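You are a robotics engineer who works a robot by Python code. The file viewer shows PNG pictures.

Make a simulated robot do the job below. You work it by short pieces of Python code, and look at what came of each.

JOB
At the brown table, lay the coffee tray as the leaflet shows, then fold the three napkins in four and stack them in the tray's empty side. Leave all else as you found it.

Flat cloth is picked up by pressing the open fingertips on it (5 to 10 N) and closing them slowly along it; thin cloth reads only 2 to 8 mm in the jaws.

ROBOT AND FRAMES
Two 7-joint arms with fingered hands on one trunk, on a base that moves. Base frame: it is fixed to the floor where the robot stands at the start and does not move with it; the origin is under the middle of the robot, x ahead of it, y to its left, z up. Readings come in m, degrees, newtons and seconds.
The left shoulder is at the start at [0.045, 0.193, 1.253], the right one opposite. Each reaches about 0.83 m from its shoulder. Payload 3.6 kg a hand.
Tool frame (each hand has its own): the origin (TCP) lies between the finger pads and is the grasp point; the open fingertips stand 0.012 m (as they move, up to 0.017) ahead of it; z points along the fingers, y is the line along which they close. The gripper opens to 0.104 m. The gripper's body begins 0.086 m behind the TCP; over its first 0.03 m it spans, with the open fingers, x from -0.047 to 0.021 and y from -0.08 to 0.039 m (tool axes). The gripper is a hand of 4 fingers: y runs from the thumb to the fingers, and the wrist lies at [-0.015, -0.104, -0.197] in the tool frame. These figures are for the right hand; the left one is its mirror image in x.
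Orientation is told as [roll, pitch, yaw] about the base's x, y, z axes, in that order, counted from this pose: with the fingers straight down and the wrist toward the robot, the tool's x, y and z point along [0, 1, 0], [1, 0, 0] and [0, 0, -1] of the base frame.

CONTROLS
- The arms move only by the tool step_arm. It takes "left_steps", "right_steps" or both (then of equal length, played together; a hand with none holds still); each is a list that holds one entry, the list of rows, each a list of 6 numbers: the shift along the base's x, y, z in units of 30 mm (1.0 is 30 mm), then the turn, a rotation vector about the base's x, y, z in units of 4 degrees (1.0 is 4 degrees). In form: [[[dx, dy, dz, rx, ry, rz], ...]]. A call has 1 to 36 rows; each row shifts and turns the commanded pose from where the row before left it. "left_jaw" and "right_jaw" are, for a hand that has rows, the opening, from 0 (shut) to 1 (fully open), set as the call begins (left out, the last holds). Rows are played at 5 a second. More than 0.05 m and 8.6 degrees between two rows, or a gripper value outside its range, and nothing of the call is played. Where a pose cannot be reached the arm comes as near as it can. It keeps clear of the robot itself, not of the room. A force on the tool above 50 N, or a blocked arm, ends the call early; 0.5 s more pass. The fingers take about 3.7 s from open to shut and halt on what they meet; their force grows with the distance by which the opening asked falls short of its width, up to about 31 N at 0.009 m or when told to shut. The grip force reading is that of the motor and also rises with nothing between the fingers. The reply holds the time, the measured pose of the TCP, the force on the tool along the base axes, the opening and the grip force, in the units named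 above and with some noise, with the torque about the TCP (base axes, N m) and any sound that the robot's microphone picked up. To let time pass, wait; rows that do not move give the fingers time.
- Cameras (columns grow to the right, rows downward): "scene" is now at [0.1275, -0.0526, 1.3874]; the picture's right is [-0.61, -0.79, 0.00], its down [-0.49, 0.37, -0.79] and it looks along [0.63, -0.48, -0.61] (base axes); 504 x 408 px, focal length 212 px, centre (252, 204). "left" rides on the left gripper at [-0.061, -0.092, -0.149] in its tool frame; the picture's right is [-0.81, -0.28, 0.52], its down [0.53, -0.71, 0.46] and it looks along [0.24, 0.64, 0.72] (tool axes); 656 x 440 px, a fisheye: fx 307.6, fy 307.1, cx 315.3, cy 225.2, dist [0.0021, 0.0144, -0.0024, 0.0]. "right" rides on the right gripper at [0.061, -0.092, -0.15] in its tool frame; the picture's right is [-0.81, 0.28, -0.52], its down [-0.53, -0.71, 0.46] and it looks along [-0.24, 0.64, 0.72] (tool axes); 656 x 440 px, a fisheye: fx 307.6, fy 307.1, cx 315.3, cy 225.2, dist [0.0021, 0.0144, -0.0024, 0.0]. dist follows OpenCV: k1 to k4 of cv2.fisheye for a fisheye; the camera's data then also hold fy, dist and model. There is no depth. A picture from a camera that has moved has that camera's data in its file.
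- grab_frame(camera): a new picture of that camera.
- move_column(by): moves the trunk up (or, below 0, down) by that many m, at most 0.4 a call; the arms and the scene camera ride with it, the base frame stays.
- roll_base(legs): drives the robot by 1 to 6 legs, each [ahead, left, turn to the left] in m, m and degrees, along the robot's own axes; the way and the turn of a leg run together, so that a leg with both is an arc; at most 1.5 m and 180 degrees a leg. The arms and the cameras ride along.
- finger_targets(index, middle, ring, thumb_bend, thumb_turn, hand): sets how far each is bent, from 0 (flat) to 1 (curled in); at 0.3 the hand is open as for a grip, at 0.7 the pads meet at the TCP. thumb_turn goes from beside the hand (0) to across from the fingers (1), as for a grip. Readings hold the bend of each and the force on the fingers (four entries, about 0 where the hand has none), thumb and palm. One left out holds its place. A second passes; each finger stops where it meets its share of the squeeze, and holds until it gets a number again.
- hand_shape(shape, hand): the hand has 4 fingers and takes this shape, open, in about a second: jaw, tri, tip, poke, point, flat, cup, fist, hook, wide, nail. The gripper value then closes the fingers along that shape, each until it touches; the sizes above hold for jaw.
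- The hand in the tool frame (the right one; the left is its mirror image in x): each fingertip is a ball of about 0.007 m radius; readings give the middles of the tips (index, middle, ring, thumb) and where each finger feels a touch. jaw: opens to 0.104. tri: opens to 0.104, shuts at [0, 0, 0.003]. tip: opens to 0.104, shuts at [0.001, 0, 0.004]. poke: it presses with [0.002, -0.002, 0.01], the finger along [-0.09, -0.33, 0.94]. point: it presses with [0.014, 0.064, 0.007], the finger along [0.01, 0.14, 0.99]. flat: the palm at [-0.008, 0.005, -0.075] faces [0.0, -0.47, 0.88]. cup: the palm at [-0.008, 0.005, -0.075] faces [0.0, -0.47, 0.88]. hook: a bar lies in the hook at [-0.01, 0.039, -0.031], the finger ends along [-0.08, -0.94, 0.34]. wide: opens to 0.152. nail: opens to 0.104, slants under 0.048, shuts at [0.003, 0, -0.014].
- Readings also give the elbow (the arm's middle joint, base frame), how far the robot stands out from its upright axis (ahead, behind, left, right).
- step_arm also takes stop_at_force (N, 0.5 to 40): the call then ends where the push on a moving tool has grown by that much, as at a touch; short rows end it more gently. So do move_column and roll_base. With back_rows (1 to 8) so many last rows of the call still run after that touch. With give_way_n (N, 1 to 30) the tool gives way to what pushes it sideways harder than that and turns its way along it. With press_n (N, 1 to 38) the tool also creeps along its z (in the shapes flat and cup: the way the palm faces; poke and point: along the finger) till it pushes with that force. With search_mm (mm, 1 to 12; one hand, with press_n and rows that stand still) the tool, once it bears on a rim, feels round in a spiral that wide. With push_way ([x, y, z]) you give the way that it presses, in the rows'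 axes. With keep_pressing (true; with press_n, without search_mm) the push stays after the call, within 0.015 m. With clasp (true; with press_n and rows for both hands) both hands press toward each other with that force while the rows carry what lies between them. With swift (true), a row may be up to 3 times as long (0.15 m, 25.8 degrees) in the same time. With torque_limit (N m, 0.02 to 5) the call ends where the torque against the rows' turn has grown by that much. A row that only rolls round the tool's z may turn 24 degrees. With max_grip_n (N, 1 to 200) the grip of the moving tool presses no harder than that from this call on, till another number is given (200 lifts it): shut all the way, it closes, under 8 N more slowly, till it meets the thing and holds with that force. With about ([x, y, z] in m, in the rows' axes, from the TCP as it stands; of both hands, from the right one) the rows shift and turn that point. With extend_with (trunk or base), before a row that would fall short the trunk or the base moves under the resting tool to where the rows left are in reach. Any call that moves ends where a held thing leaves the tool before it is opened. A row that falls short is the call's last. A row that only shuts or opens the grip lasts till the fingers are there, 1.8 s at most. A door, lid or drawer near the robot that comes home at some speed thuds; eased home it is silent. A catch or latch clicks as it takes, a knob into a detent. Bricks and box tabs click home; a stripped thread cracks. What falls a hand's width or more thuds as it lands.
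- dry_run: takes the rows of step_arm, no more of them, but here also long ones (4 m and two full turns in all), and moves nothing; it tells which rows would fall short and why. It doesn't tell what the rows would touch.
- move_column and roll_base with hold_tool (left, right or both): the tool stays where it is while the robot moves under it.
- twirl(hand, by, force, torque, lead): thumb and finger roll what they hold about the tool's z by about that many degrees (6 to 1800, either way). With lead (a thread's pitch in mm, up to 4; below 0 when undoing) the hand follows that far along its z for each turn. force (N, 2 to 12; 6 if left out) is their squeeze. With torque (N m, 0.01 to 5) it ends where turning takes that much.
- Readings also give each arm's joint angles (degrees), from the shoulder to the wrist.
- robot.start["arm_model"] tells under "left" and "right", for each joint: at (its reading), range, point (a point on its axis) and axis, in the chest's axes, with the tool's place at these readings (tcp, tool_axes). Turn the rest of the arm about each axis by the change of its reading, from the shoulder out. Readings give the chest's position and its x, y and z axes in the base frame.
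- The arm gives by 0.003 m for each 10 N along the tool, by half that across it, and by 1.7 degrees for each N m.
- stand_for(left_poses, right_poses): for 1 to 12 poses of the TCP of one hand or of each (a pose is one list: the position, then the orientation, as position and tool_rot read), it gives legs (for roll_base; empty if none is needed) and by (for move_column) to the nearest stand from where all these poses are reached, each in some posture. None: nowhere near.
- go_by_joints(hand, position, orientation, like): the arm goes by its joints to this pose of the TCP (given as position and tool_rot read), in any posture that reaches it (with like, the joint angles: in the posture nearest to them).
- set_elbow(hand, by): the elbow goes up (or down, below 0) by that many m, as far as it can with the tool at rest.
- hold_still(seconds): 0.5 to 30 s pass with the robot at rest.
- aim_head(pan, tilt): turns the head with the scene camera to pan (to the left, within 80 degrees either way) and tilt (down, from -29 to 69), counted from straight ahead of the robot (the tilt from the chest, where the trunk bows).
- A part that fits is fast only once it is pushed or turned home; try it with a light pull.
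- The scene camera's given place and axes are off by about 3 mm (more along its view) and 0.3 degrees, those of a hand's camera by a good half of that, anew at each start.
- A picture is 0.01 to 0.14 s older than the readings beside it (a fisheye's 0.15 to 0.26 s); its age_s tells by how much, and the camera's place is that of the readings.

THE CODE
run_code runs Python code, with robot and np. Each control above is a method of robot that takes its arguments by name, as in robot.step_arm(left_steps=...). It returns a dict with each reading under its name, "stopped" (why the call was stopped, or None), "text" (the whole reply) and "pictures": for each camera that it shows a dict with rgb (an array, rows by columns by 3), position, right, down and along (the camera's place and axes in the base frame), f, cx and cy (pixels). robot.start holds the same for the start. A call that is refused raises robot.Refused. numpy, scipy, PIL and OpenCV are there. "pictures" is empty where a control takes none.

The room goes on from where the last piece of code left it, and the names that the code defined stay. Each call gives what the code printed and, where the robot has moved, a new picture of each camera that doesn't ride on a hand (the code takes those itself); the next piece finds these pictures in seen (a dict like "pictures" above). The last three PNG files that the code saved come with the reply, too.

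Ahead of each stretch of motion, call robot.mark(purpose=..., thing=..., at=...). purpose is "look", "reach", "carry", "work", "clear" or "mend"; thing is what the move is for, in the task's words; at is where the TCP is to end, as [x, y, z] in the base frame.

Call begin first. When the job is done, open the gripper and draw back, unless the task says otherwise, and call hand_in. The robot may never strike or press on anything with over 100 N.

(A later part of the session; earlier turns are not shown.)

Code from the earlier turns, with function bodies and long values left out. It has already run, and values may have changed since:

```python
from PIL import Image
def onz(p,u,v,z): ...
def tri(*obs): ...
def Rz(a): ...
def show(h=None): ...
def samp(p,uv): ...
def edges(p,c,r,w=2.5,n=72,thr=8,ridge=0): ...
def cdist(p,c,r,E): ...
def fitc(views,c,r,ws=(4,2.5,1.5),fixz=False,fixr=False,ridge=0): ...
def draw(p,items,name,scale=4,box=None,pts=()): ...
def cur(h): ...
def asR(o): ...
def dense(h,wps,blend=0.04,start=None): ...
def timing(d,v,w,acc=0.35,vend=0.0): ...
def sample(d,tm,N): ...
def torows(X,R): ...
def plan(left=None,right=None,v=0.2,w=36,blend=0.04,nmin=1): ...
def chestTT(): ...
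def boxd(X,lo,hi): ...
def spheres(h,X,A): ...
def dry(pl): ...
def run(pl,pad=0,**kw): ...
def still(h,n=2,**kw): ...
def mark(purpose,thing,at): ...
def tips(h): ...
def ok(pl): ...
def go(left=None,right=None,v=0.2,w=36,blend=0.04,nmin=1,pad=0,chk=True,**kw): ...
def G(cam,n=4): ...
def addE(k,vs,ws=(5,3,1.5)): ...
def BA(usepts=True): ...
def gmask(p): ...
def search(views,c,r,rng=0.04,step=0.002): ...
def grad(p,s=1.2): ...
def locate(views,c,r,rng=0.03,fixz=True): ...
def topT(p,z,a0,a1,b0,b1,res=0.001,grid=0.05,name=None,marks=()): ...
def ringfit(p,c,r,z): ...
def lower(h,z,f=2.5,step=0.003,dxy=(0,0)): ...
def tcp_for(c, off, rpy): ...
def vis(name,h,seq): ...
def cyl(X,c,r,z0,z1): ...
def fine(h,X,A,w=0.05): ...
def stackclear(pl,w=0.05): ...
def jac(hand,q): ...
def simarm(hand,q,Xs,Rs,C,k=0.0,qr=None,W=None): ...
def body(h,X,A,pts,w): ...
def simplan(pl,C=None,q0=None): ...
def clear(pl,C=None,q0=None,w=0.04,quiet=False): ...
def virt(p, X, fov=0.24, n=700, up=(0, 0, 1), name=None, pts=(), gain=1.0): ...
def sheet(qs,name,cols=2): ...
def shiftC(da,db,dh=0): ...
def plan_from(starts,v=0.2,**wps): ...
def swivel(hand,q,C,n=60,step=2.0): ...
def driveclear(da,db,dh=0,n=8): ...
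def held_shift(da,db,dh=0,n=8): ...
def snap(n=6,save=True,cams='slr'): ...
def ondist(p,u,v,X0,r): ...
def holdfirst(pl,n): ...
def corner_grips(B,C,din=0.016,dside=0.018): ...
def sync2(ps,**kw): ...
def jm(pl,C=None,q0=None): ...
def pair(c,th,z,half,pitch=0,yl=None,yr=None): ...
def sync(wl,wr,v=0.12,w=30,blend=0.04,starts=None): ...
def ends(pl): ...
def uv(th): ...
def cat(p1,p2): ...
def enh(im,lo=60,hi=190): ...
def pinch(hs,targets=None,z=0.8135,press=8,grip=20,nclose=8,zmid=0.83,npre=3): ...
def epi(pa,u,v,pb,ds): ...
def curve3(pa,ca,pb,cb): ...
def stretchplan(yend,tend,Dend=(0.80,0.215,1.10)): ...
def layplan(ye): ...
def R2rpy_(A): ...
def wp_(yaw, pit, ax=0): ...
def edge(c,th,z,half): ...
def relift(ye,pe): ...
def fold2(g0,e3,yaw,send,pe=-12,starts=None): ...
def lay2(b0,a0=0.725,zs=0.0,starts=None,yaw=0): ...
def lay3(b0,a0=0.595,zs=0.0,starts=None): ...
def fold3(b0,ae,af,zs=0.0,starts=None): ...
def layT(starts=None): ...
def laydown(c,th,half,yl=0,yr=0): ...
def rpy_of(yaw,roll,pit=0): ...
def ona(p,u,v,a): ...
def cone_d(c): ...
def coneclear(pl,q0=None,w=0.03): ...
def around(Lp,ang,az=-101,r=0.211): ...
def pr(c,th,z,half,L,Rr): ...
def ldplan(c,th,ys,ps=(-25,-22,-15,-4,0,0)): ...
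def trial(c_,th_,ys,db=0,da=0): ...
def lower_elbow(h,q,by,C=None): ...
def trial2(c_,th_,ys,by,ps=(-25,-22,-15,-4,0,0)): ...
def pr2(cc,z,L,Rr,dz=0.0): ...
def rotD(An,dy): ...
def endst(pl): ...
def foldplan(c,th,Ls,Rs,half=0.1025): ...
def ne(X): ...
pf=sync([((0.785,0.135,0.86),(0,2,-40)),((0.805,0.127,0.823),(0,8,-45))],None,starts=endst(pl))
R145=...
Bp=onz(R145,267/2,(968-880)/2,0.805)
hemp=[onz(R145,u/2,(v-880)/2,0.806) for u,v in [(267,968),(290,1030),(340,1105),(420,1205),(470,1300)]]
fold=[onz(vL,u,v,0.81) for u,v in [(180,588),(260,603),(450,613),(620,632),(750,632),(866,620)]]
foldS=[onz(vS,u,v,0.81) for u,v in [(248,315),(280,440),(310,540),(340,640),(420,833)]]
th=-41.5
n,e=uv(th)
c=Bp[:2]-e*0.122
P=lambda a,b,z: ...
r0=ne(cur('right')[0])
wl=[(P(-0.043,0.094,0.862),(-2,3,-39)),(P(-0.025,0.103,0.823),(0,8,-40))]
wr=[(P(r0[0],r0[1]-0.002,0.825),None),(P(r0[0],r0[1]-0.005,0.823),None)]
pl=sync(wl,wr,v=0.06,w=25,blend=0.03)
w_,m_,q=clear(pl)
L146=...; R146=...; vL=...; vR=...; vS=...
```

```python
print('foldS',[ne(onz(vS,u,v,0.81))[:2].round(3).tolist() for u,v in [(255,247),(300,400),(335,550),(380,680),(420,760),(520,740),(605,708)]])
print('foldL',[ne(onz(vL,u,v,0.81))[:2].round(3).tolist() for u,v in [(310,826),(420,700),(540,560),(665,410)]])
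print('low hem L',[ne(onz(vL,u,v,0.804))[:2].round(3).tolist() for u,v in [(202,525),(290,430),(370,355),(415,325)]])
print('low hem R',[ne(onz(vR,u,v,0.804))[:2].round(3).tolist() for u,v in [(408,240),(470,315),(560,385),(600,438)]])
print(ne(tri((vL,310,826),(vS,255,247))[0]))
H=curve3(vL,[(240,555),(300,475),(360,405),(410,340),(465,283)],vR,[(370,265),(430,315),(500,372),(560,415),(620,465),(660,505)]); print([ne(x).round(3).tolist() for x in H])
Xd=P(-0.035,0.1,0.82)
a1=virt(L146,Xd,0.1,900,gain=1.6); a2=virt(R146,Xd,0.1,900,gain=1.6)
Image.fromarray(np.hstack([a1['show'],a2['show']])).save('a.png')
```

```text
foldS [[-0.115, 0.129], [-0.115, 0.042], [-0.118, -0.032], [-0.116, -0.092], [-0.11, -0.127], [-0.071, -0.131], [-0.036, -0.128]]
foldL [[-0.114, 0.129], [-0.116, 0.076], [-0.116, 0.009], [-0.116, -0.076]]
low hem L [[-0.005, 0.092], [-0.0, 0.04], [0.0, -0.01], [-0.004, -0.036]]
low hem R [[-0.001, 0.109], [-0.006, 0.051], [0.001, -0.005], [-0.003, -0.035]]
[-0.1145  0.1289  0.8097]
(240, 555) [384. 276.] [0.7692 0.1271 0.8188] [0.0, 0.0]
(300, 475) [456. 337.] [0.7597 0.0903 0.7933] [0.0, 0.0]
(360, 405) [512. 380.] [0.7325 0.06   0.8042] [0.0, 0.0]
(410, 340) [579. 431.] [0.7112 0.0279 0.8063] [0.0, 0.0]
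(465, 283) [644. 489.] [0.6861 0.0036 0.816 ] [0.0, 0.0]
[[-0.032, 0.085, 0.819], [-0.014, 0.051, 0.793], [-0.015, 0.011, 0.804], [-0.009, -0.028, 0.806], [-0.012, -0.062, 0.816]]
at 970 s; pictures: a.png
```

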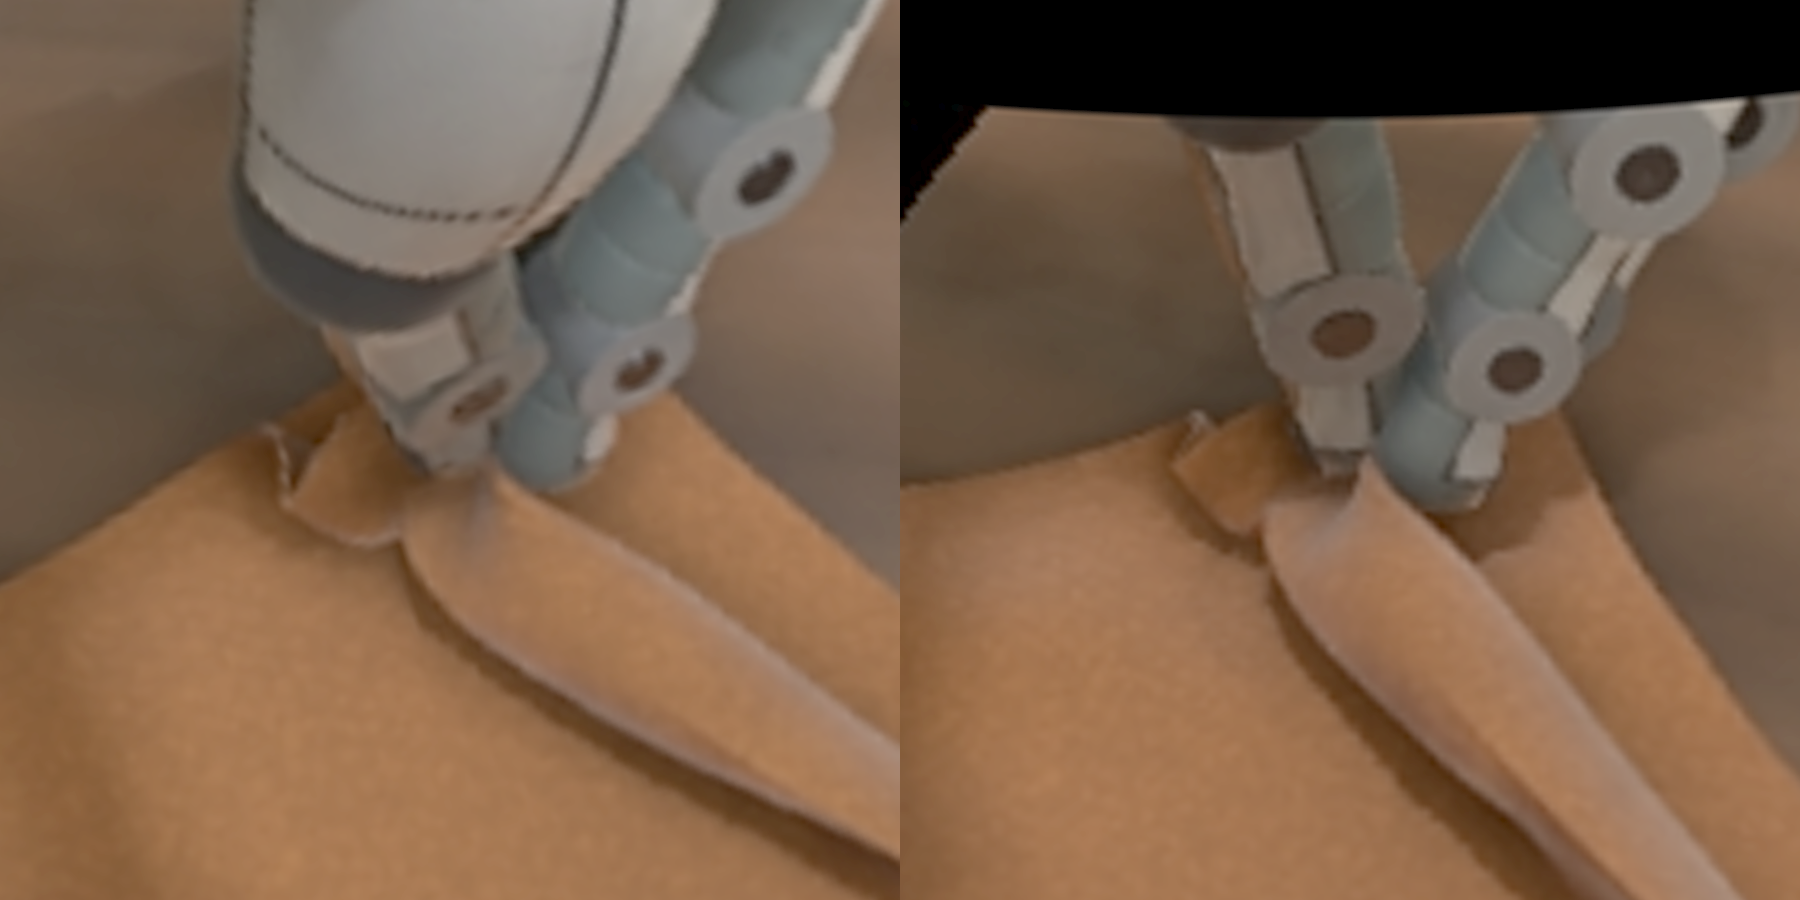

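```python
wl=[(P(-0.016,0.104,0.831),None),(P(-0.007,0.105,0.826),None)]
pl=sync(wl,None,v=0.03,blend=0.01); w_,m_,q=clear(pl)
mark('mend','orange napkin, lay left corner on the lower one',wl[-1][0])
run(pl,pad=1); show('left')
S147,L147,R147=snap(147,save=False)
X=P(-0.06,0,0.81)
vL=virt(L147,X,0.38,900,gain=1.3); vS=virt(S147,X,0.38,900,gain=1.3); vR=virt(R147,X,0.38,900,gain=1.3)
Image.fromarray(np.hstack([vL['show'],vR['show']])).save('a.png')
Xd=P(-0.025,0.1,0.82)
a1=virt(L147,Xd,0.1,900,gain=1.6); a2=virt(R147,Xd,0.1,900,gain=1.6)
Image.fromarray(np.hstack([a1['show'],a2['show']])).save('b.png')
```

```text
left 6 rows; near: {} jmargin 39 (j6 row 3) end el [0.46 0.21 1.01] q [ 46.  24. -15.  78.  43. -75. -33.]
arms apart 0.026 (0, 'hand', 'hand')
["left joints allow a turn about the tool's z of: [50.0, -30.0]"]
left T [0.8005 0.1254 0.8263] [  0.2   7.8 -40.1] w 0.0 gf 15.7 F [ 0.1  0.1 -0.4] ff [0.0, 0.1, 0.0, 0.0, 0.1, 0.1] el [0.464 0.214 1.01 ] q [46.2, 23.8, -14.8, 78.2, 43.4, -75.2, -32.4]
base [ 0.261  -0.0961] -0.1 chest [ 0.2892 -0.0985  1.2607] t 971.8 stop None
at 972 s; pictures: scene, a.png, b.png
```

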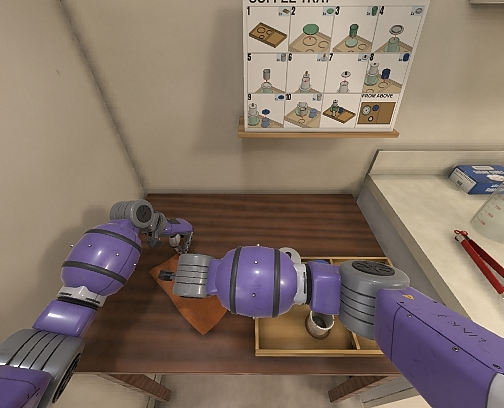

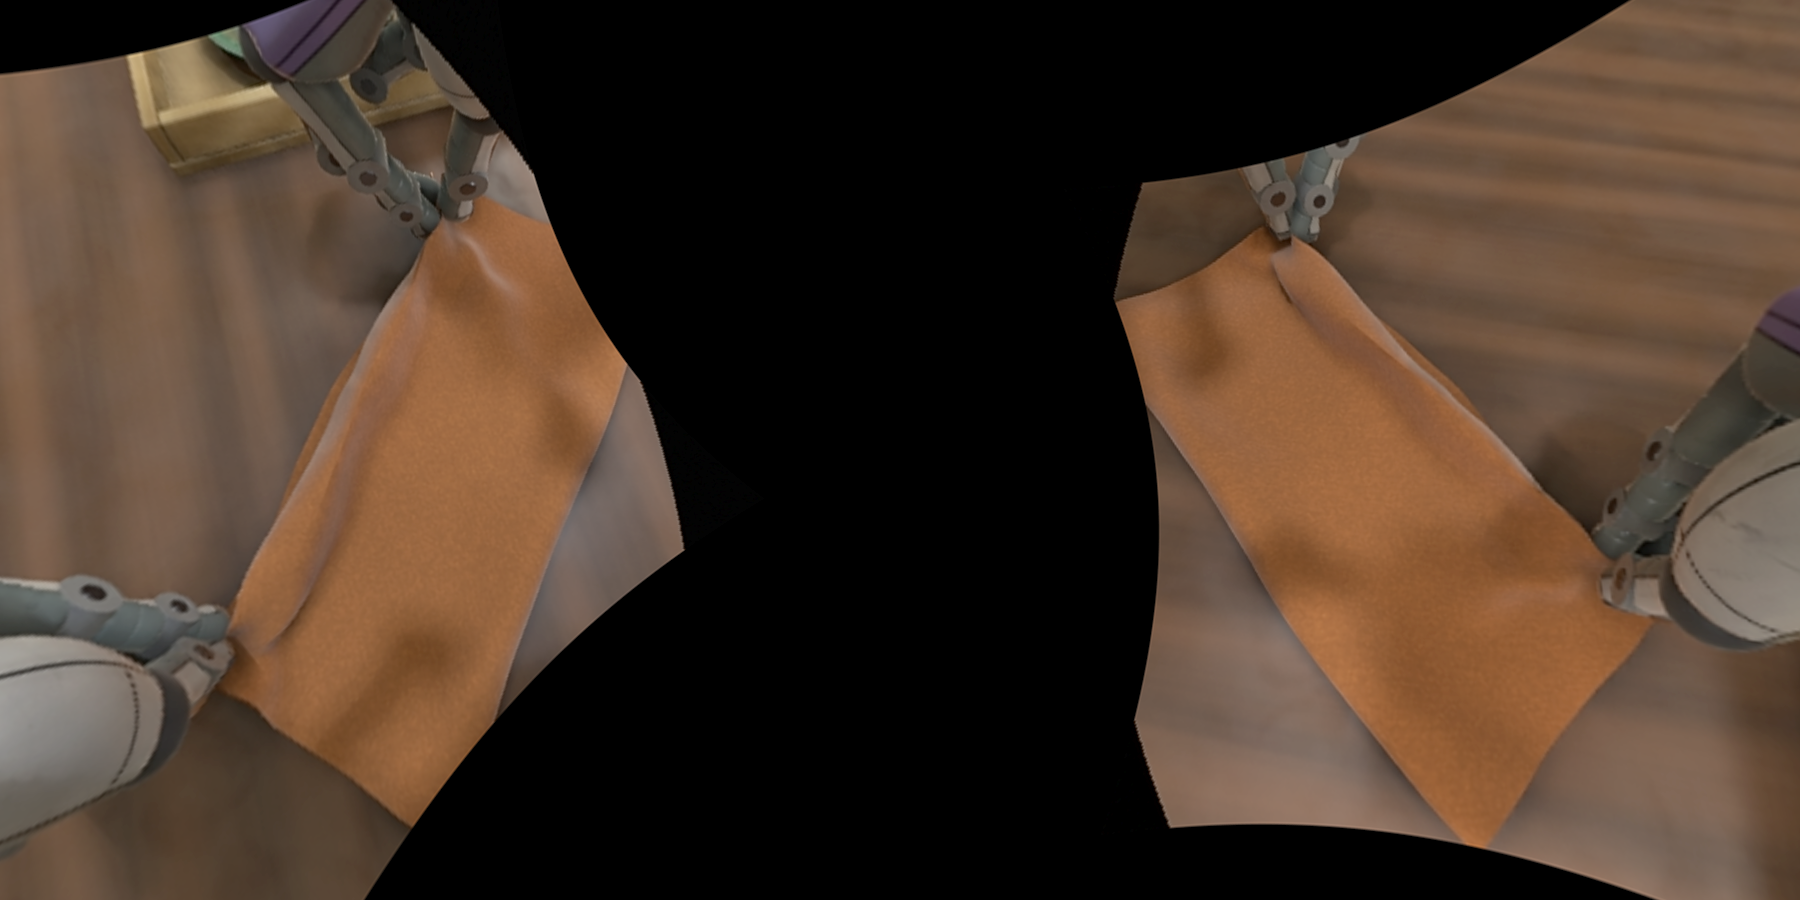

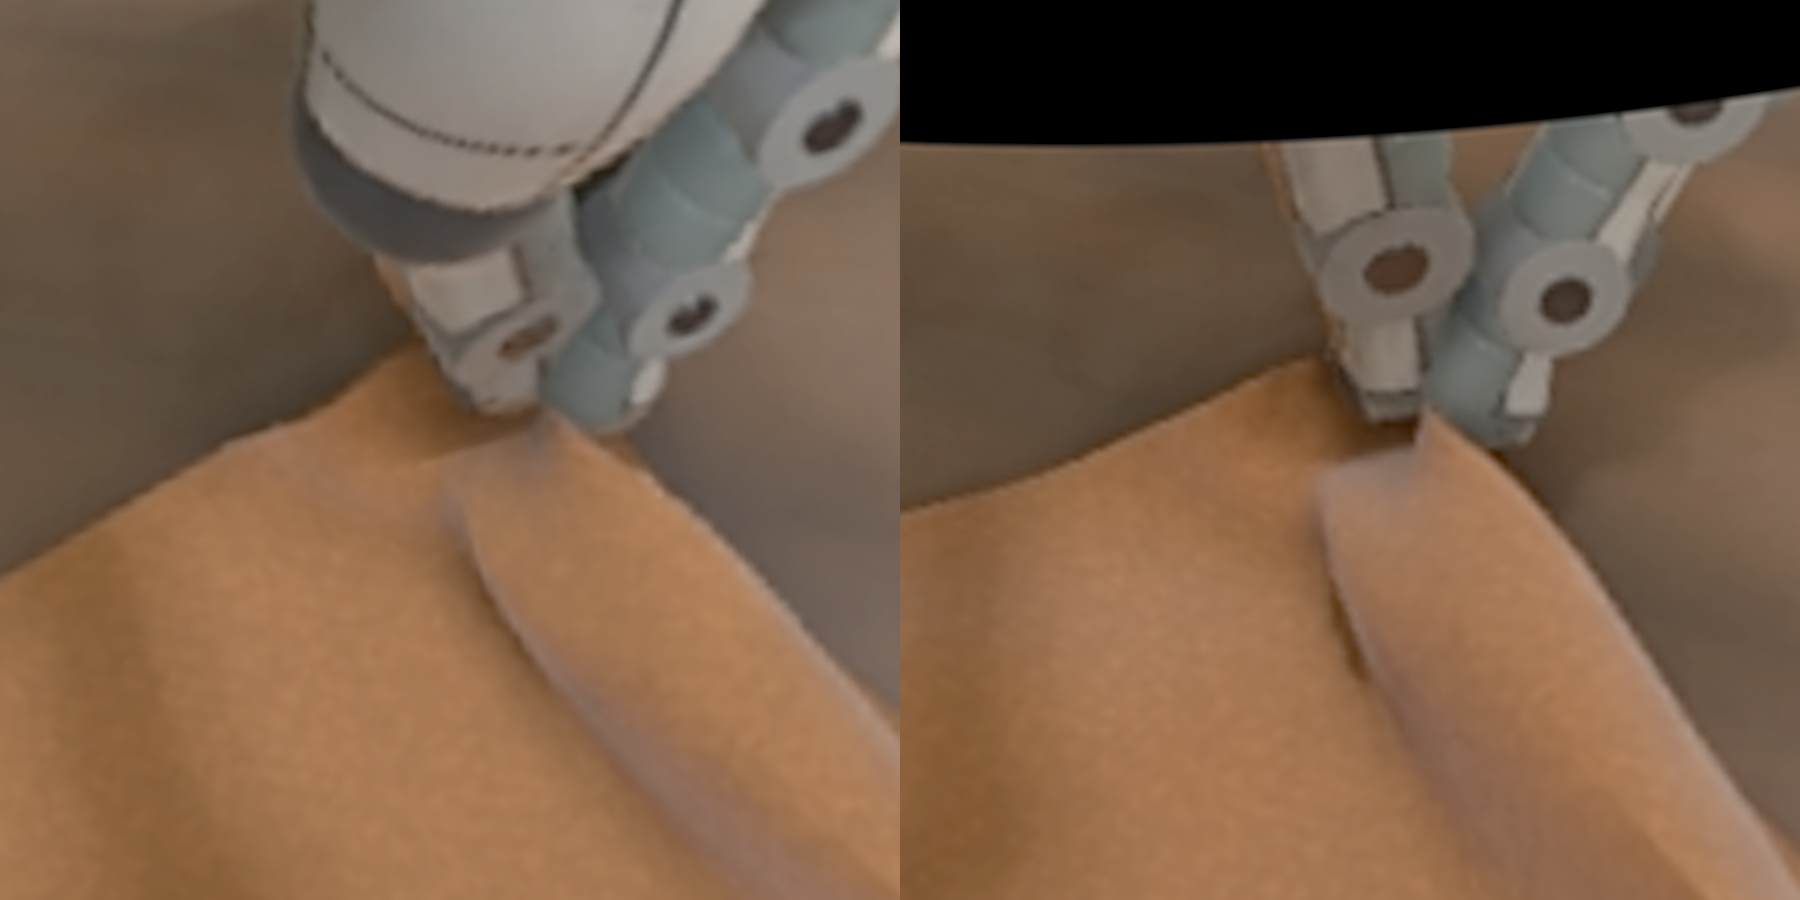

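```python
r0=ne(cur('right')[0]); l0=ne(cur('left')[0])
ctr=P(-0.056,-0.002,0.875)
wl=[(P(l0[0]+0.003,l0[1],0.848),None),((0.77,0.16,0.89),(0,0,-25)),((0.66,0.22,0.895),(3,0,-2)),((0.56,0.25,0.87),(3,0,14))]
wr=[(P(r0[0]+0.003,r0[1],0.845),None),(P(-0.015,-0.09,0.878),(-5,5,-10)),(P(-0.035,-0.055,0.885),(-2,2,20)),(ctr,(0,0,48.5))]
pl=sync(wl,wr,v=0.1,w=35,blend=0.03); w_,m_,q=clear(pl); print(ok(pl))
pd=sync(None,[((*ctr[:2],0.8165),None),((*ctr[:2],0.935),None)],starts=endst(pl)); clear(pd,q0=q,w=0.07)
```

```text
left 18 rows; near: {} jmargin 7 (j4 row 18) end el [0.18 0.21 0.99] q [-12.  19.  24. 137.  20. -74.  11.]
right 18 rows; near: {'tray': (0.023, 0, 'fing')} jmargin 11 (j6 row 3) end el [ 0.59 -0.29  1.12] q [ 85.   6. -96.  90.  39. -55.  49.]
arms apart 0.024 (8, 'hand', 'hand')
True
right 9 rows; near: {} jmargin 27 (j2 row 3) end el [ 0.61 -0.3   1.15] q [ 90.   7. -92.  95.  44. -61.  49.]
at 972 s; pictures: scene
```

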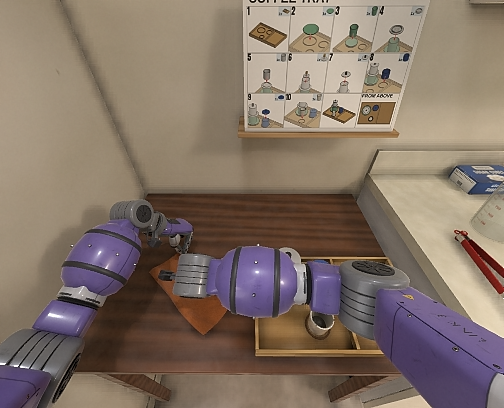

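```python
wl[-1]=((0.585,0.258,0.865),(3,0,12)); wl[-2]=((0.675,0.225,0.895),(3,0,-3))
pl=sync(wl,wr,v=0.1,w=35,blend=0.03); w_,m_,q=clear(pl)
mark('clear','orange napkin, first fold',P(r0[0],r0[1],0.87))
still('both',4,left_jaw=0.28,right_jaw=0.28)
mark('reach','orange napkin, middle of the strip',ctr)
run(pl,pad=1,right_jaw=0.7); show('left'); show('right')
S148,L148,R148=snap(148,save=False)
X=P(-0.06,0,0.81)
vL=virt(L148,X,0.36,900,gain=1.3); vS=virt(S148,X,0.36,900,gain=1.3); vR=virt(R148,X,0.38,900,gain=1.3)
Image.fromarray(np.hstack([vL['show'],vS['show']])).save('a.png'); Image.fromarray(R148['rgb']).resize((1312,880)).save('b.png')
```

```text
left 17 rows; near: {} jmargin 12 (j4 row 17) end el [0.2  0.22 0.99] q [ -8.  22.  23. 132.  22. -74.  10.]
right 17 rows; near: {'tray': (0.023, 0, 'fing')} jmargin 11 (j6 row 3) end el [ 0.59 -0.29  1.12] q [ 85.   6. -96.  90.  39. -55.  49.]
arms apart 0.029 (7, 'hand', 'hand')
['left_mean force: [-0.04, -0.19, -0.32]', 'right_mean force: [0.17, -0.22, -0.06]', "left joints allow a turn about the tool's z of: [50.0, -30.0]", "right joints allow a turn about the tool's z of: [60.0, -170.0]"] None
["left joints allow a turn about the tool's z of: [230.0, -50.0]", "right joints allow a turn about the tool's z of: [90.0, -90.0]"]
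left T [0.585  0.2585 0.8645] [ 2.8  0.  12. ] w 0.0287 gf 0.0 F [ 0.1  0.  -0.1] ff [0.0, 0.0, 0.0, 0.0, 0.0, 0.1] el [0.203 0.218 0.986] q [-7.5, 21.3, 23.1, 131.9, 21.8, -74.1, 8.7]
base [ 0.261  -0.0961] -0.1 chest [ 0.2891 -0.0986  1.2611] t 977.7 stop None
right T [0.6925 0.0767 0.8755] [-0.1  0.3 48.6] w 0.0754 gf 0.0 F [ 0.1 -0.3 -0.3] ff [0.1, 0.0, 0.0, 0.0, 0.0, 0.1] el [ 0.594 -0.293  1.124] q [84.8, 5.8, -95.8, 89.6, 38.9, -55.1, 48.6]
base [ 0.261  -0.0961] -0.1 chest [ 0.2891 -0.0986  1.2611] t 977.7 stop None
at 978 s; pictures: scene, a.png, b.png
```

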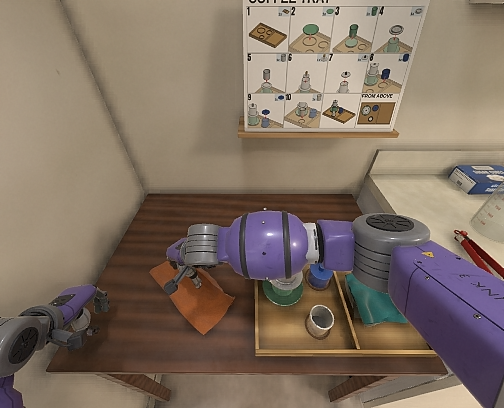

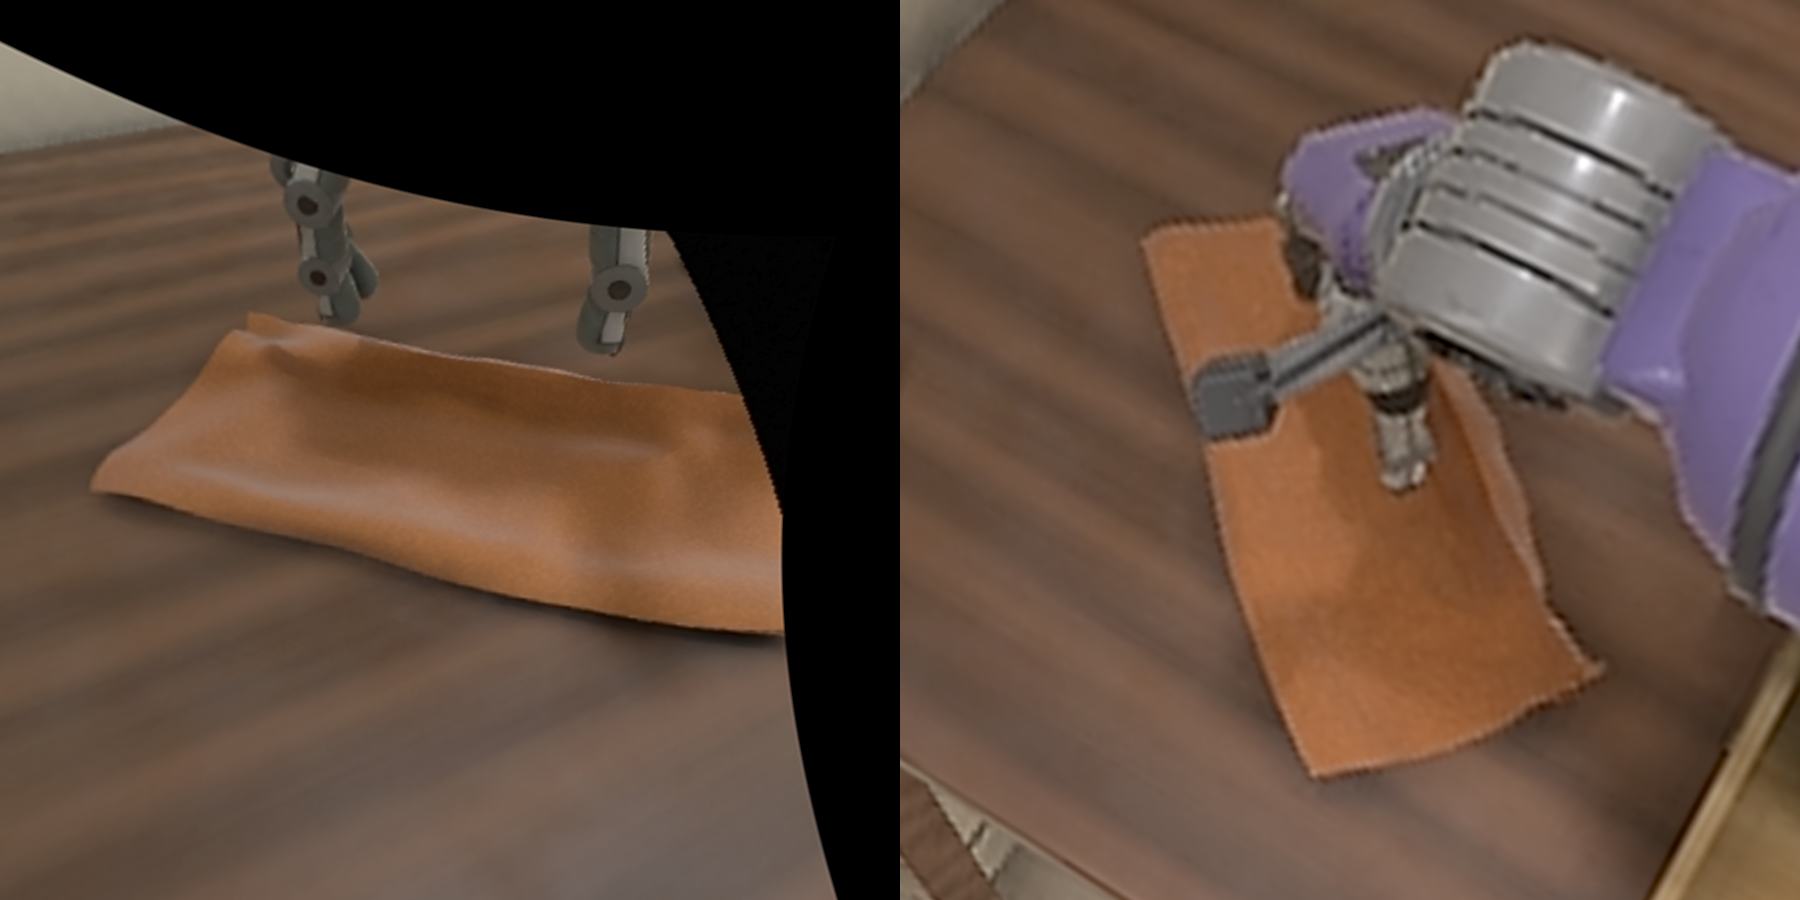

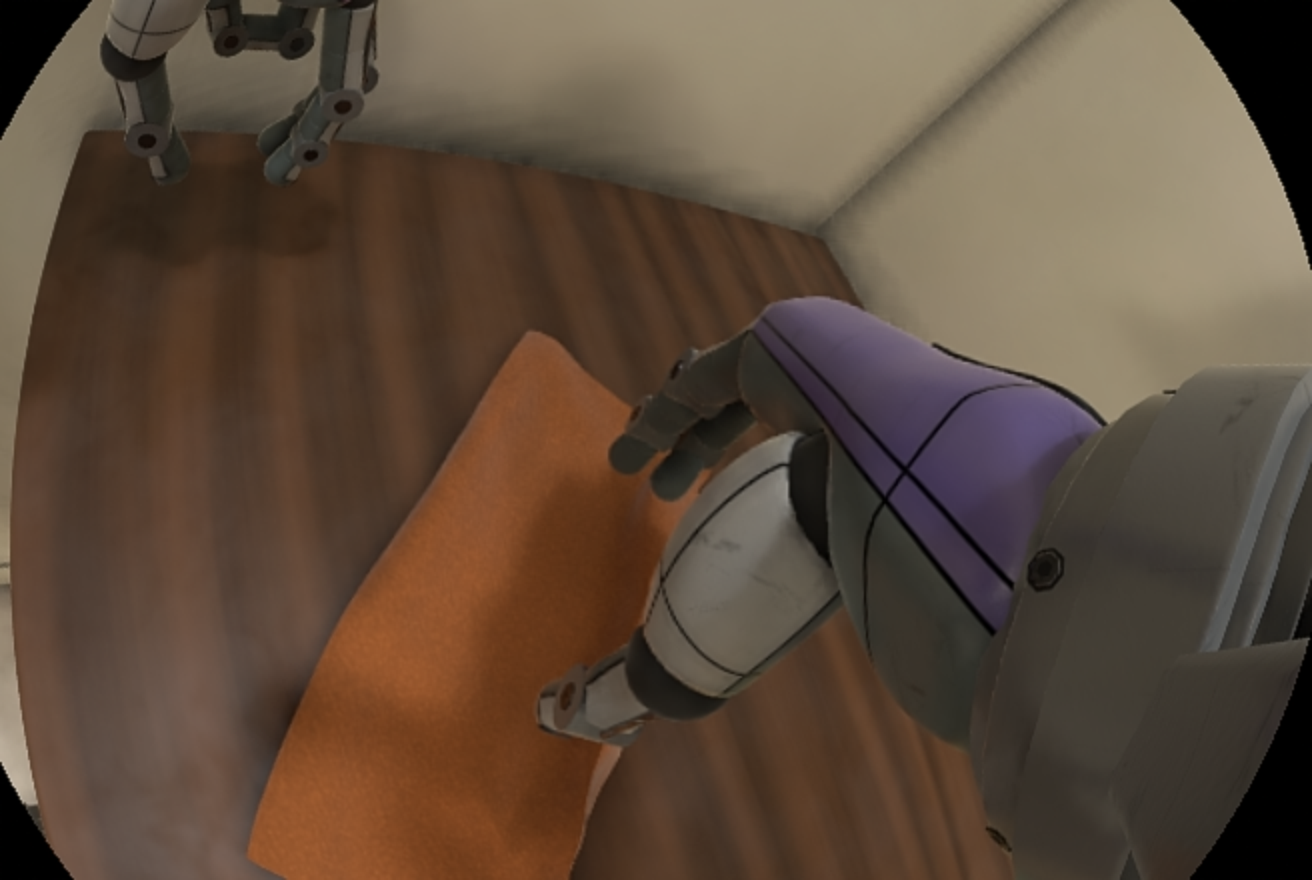

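```python
print('foldS',[ne(onz(vS,u,v,0.81))[:2].round(3).tolist() for u,v in [(243,238),(285,380),(320,530),(365,660),(412,775)]])
print('right end',[ne(onz(vS,u,v,0.808))[:2].round(3).tolist() for u,v in [(412,778),(530,757),(620,715),(700,675),(700,660)]])
print('far',[ne(onz(vS,u,v,0.81))[:2].round(3).tolist() for u,v in [(650,610),(640,575),(622,490),(595,420),(560,365)]])
print('left end S',[ne(onz(vS,u,v,0.81))[:2].round(3).tolist() for u,v in [(243,238),(290,222),(370,216)]])
print('left end L',[ne(onz(vL,u,v,0.81))[:2].round(3).tolist() for u,v in [(93,488),(150,428),(200,375),(232,332)]], [ne(onz(vL,248,314,z)).round(3).tolist() for z in (0.804,0.81,0.815)])
print('far L',[ne(onz(vL,u,v,0.818))[:2].round(3).tolist() for u,v in [(330,328),(450,355),(600,381),(735,393)]])
print(ne(tri((vL,93,488),(vS,243,238))[0]))
a1=virt(L148,P(-0.01,0.1,0.81),0.12,900,gain=1.6); a2=virt(S148,P(-0.02,-0.08,0.81),0.16,900,gain=1.5)
Image.fromarray(np.hstack([a1['show'],a2['show']])).save('a.png')
```

```text
foldS [[-0.115, 0.128], [-0.115, 0.051], [-0.119, -0.02], [-0.116, -0.078], [-0.112, -0.126]]
right end [[-0.112, -0.126], [-0.069, -0.131], [-0.032, -0.125], [0.002, -0.119], [0.004, -0.113]]
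far [[-0.008, -0.089], [-0.006, -0.074], [-0.0, -0.037], [0.0, -0.003], [-0.005, 0.026]]
left end S [[-0.115, 0.128], [-0.094, 0.13], [-0.06, 0.124]]
left end L [[-0.117, 0.125], [-0.081, 0.123], [-0.045, 0.121], [-0.011, 0.123]] [[0.013, 0.128, 0.804], [0.005, 0.122, 0.81], [-0.002, 0.118, 0.815]]
far L [[-0.006, 0.073], [-0.01, 0.014], [-0.01, -0.052], [-0.003, -0.108]]
[-0.1151  0.1278  0.8081]
at 978 s; pictures: a.png
```

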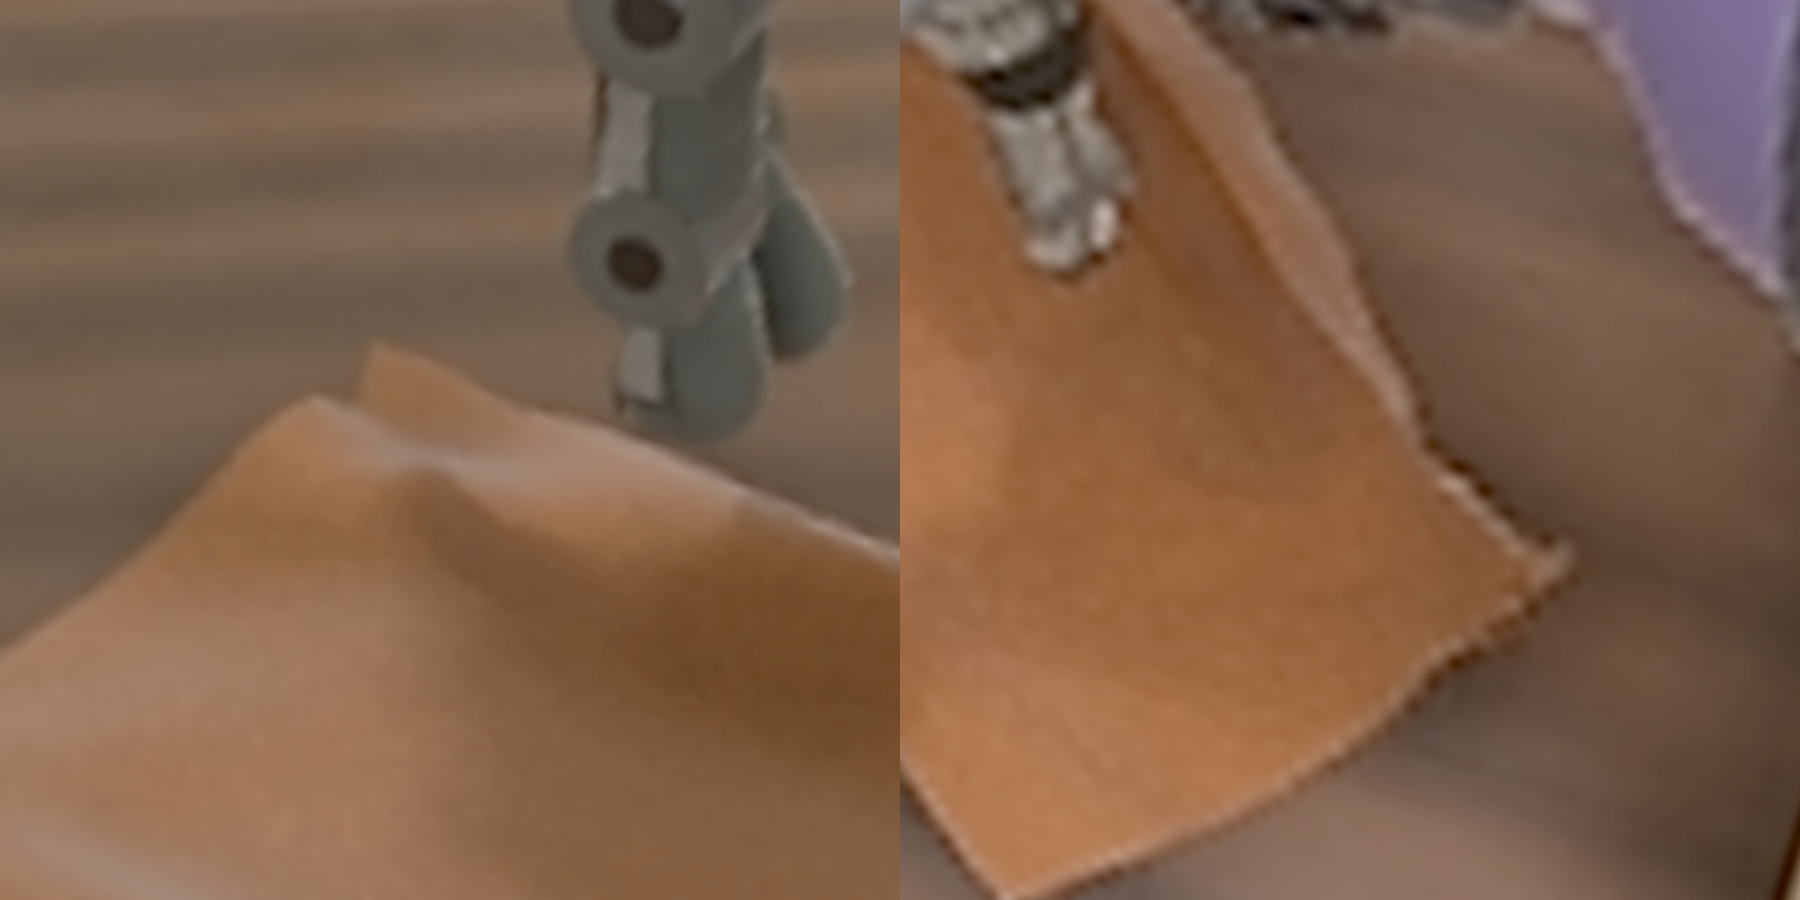

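```python
g=P(-0.059,0.0,0.8165)
mark('reach','orange napkin, middle of the strip',g)
run(sync(None,[((*g[:2],0.84),None),(g,None)],v=0.07,blend=0.02))
mark('work','orange napkin, second fold',(*g[:2],0.94))
still('right',3,press_n=7)
still('right',16,press_n=7,right_jaw=0,max_grip_n=10); show('right')
print(((tips('right')-cur('right')[0])@cur('right')[1]).round(4).tolist())
run(sync(None,[((*g[:2],0.875),None)],v=0.06),pad=1); show('right')
S149,L149,R149=snap(149,save=False)
X=P(-0.06,0,0.83)
vL=virt(L149,X,0.3,900,gain=1.3); vS=virt(S149,X,0.3,900,gain=1.3)
Image.fromarray(np.hstack([vL['show'],vS['show']])).save('a.png'); Image.fromarray(R149['rgb']).resize((1312,880)).save('b.png')
```

```text
["right joints allow a turn about the tool's z of: [80.0, -20.0]"]
['left_mean force: [0.15, -0.08, 0.0]', 'right_mean force: [0.25, -0.53, 4.54]', "right joints allow a turn about the tool's z of: [80.0, -20.0]"] None
['left_mean force: [0.16, -0.06, 0.0]', 'right_mean force: [0.92, -0.04, 6.67]', "right joints allow a turn about the tool's z of: [80.0, -20.0]"] None
right T [0.6929 0.0826 0.8111] [ 0.   0.1 48.5] w 0.0119 gf 10.2 F [ 0.5 -0.2  6.8] ff [0.0, 0.1, 0.0, 0.1, 0.0, 0.0] el [ 0.577 -0.276  1.093] q [78.8, 2.7, -98.9, 79.6, 33.8, -47.5, 48.3]
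base [ 0.261  -0.0961] -0.1 chest [ 0.2891 -0.0986  1.2605] t 983.6 stop None
[[0.0082, 0.0102, 0.0014], [-0.0087, 0.0087, 0.0016], [-0.0248, -0.0049, -0.0655], [0.0008, -0.0054, -0.0001]]
["right joints allow a turn about the tool's z of: [90.0, -90.0]"]
right T [0.6923 0.0802 0.8716] [-0.1  0.3 48.5] w 0.011 gf 10.1 F [ 0.3  0.  -0.3] ff [0.0, 0.0, 0.0, 0.1, 0.0, 0.0] el [ 0.591 -0.289  1.118] q [83.9, 5.1, -95.1, 88.8, 38.2, -55.3, 48.0]
base [ 0.261  -0.0961] -0.1 chest [ 0.2894 -0.0984  1.2604] t 985.4 stop None
at 985 s; pictures: scene, a.png, b.png
```

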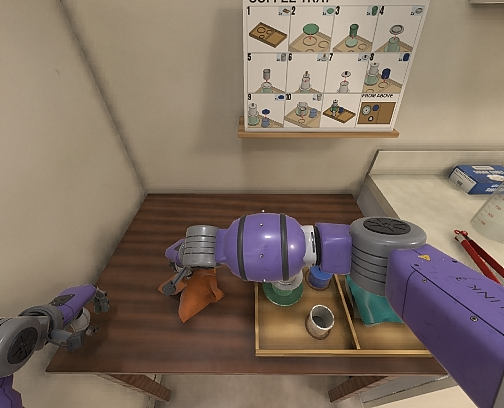

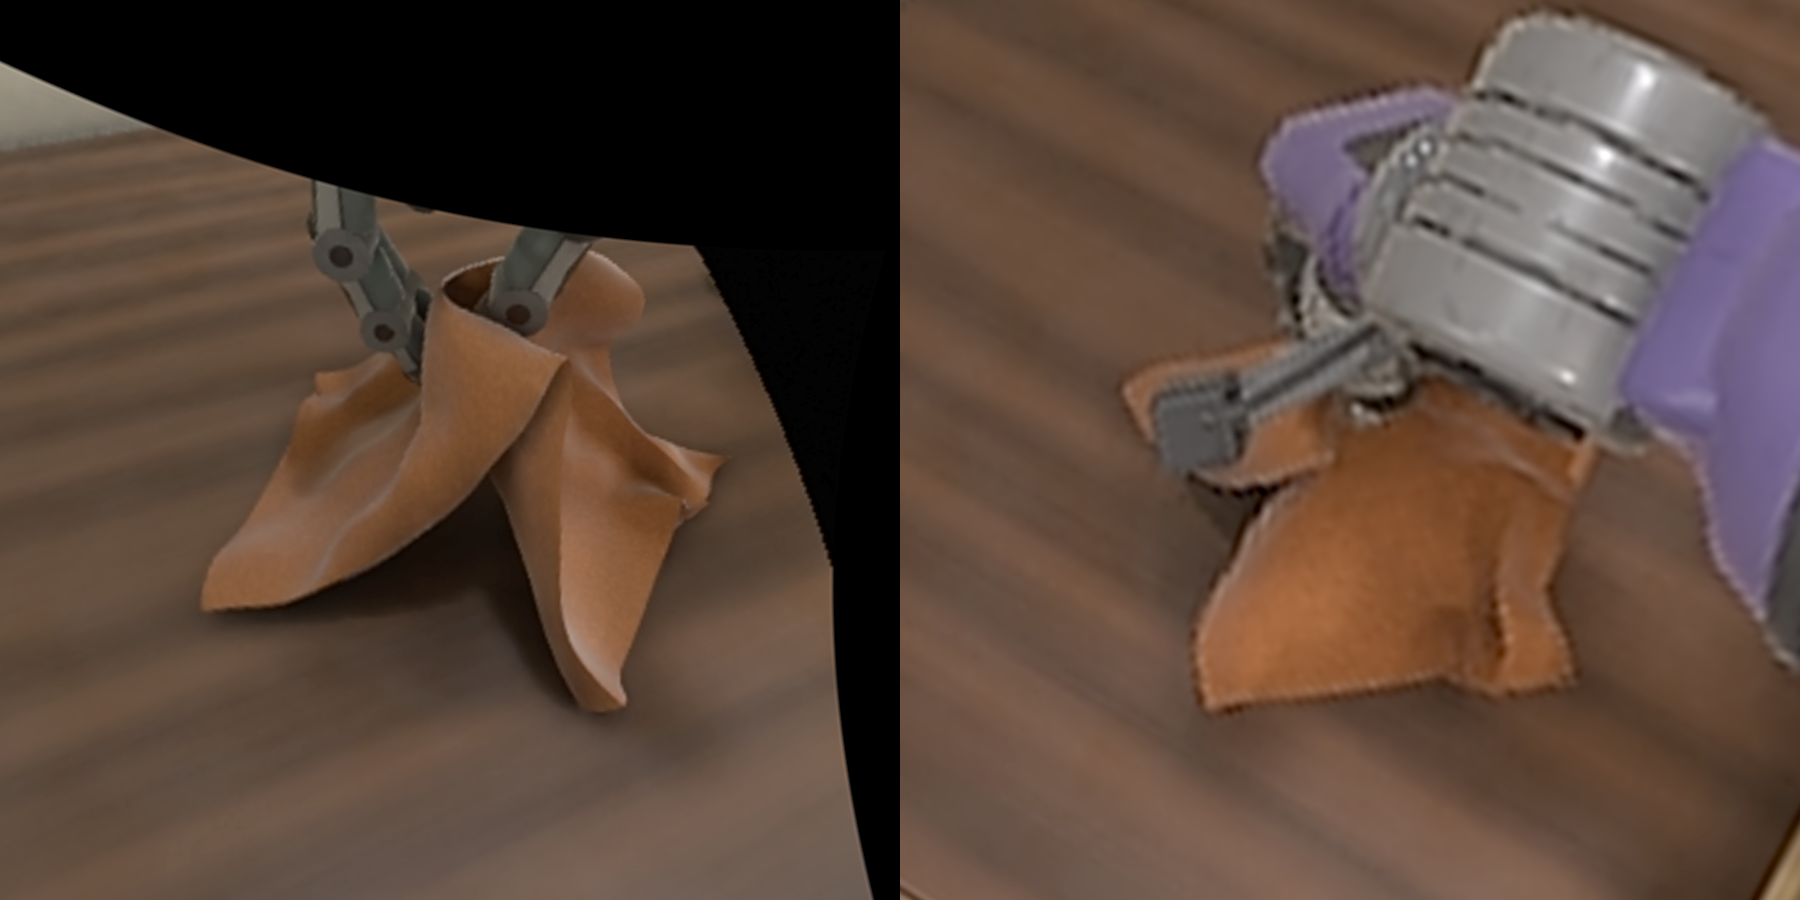

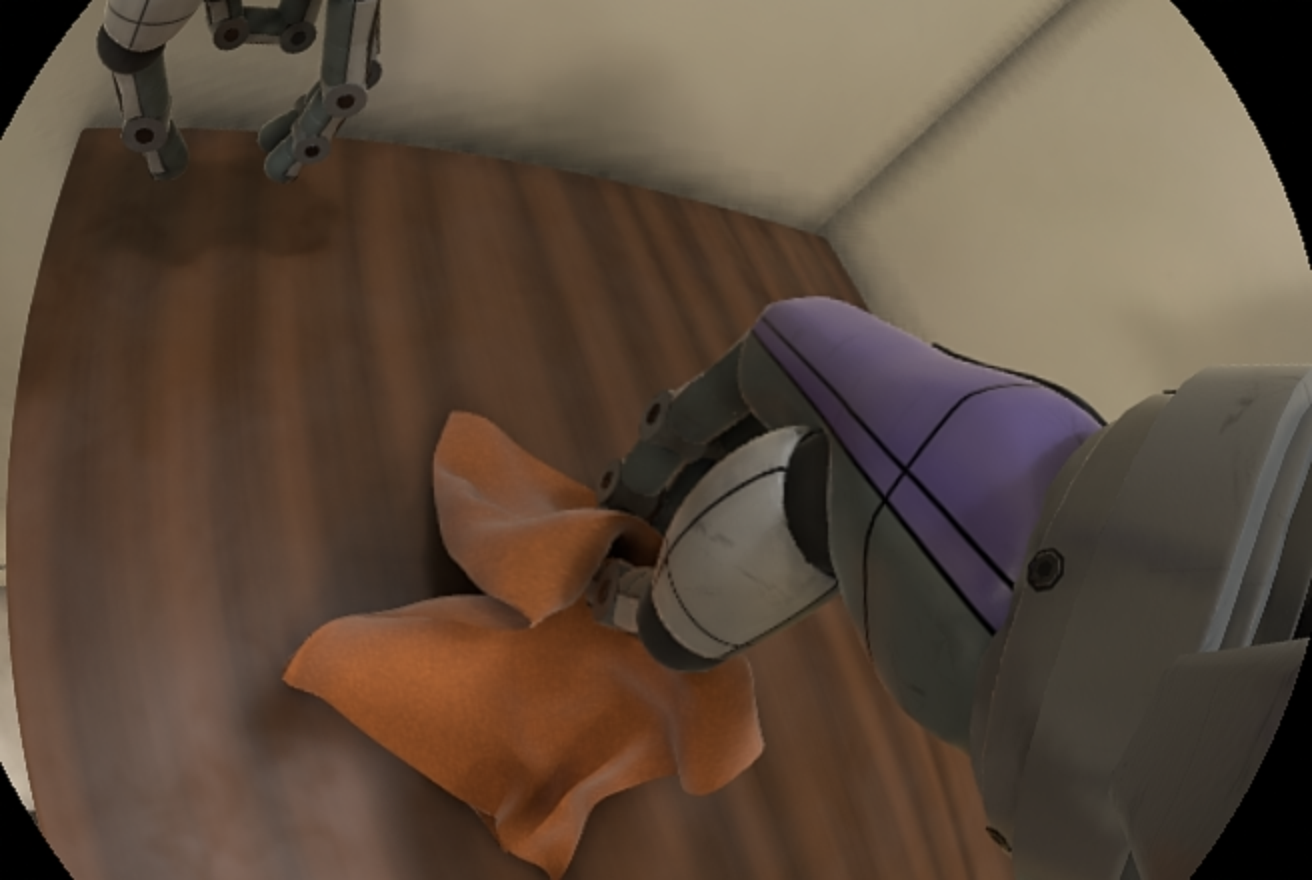

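```python
run(sync(None,[((g[0]+0.01,g[1]-0.005,0.945),None)],v=0.06),pad=2); show('right')
S150,L150,R150=snap(150,save=False)
X=cur('right')[0]-[0,0,0.045]
vL=virt(L150,X,0.24,900,gain=1.3); vS=virt(S150,X,0.24,900,gain=1.3)
Image.fromarray(np.hstack([vL['show'],vS['show']])).save('a.png'); Image.fromarray(R150['rgb']).resize((1312,880)).save('b.png')
```

```text
['left_mean force: [0.14, -0.04, -0.06]', 'right_mean force: [0.23, -0.08, -0.3]', "right joints allow a turn about the tool's z of: [90.0, -100.0]"]
right T [0.7022 0.0766 0.9451] [-0.1  0.3 48.5] w 0.011 gf 10.0 F [ 0.4  0.1 -0.4] ff [0.1, 0.0, 0.0, 0.0, 0.0, 0.1] el [ 0.607 -0.297  1.158] q [91.5, 6.7, -90.7, 94.4, 46.5, -61.4, 46.6]
base [ 0.261  -0.0961] -0.1 chest [ 0.2896 -0.0984  1.2601] t 987.5 stop None
at 988 s; pictures: scene, a.png, b.png
```

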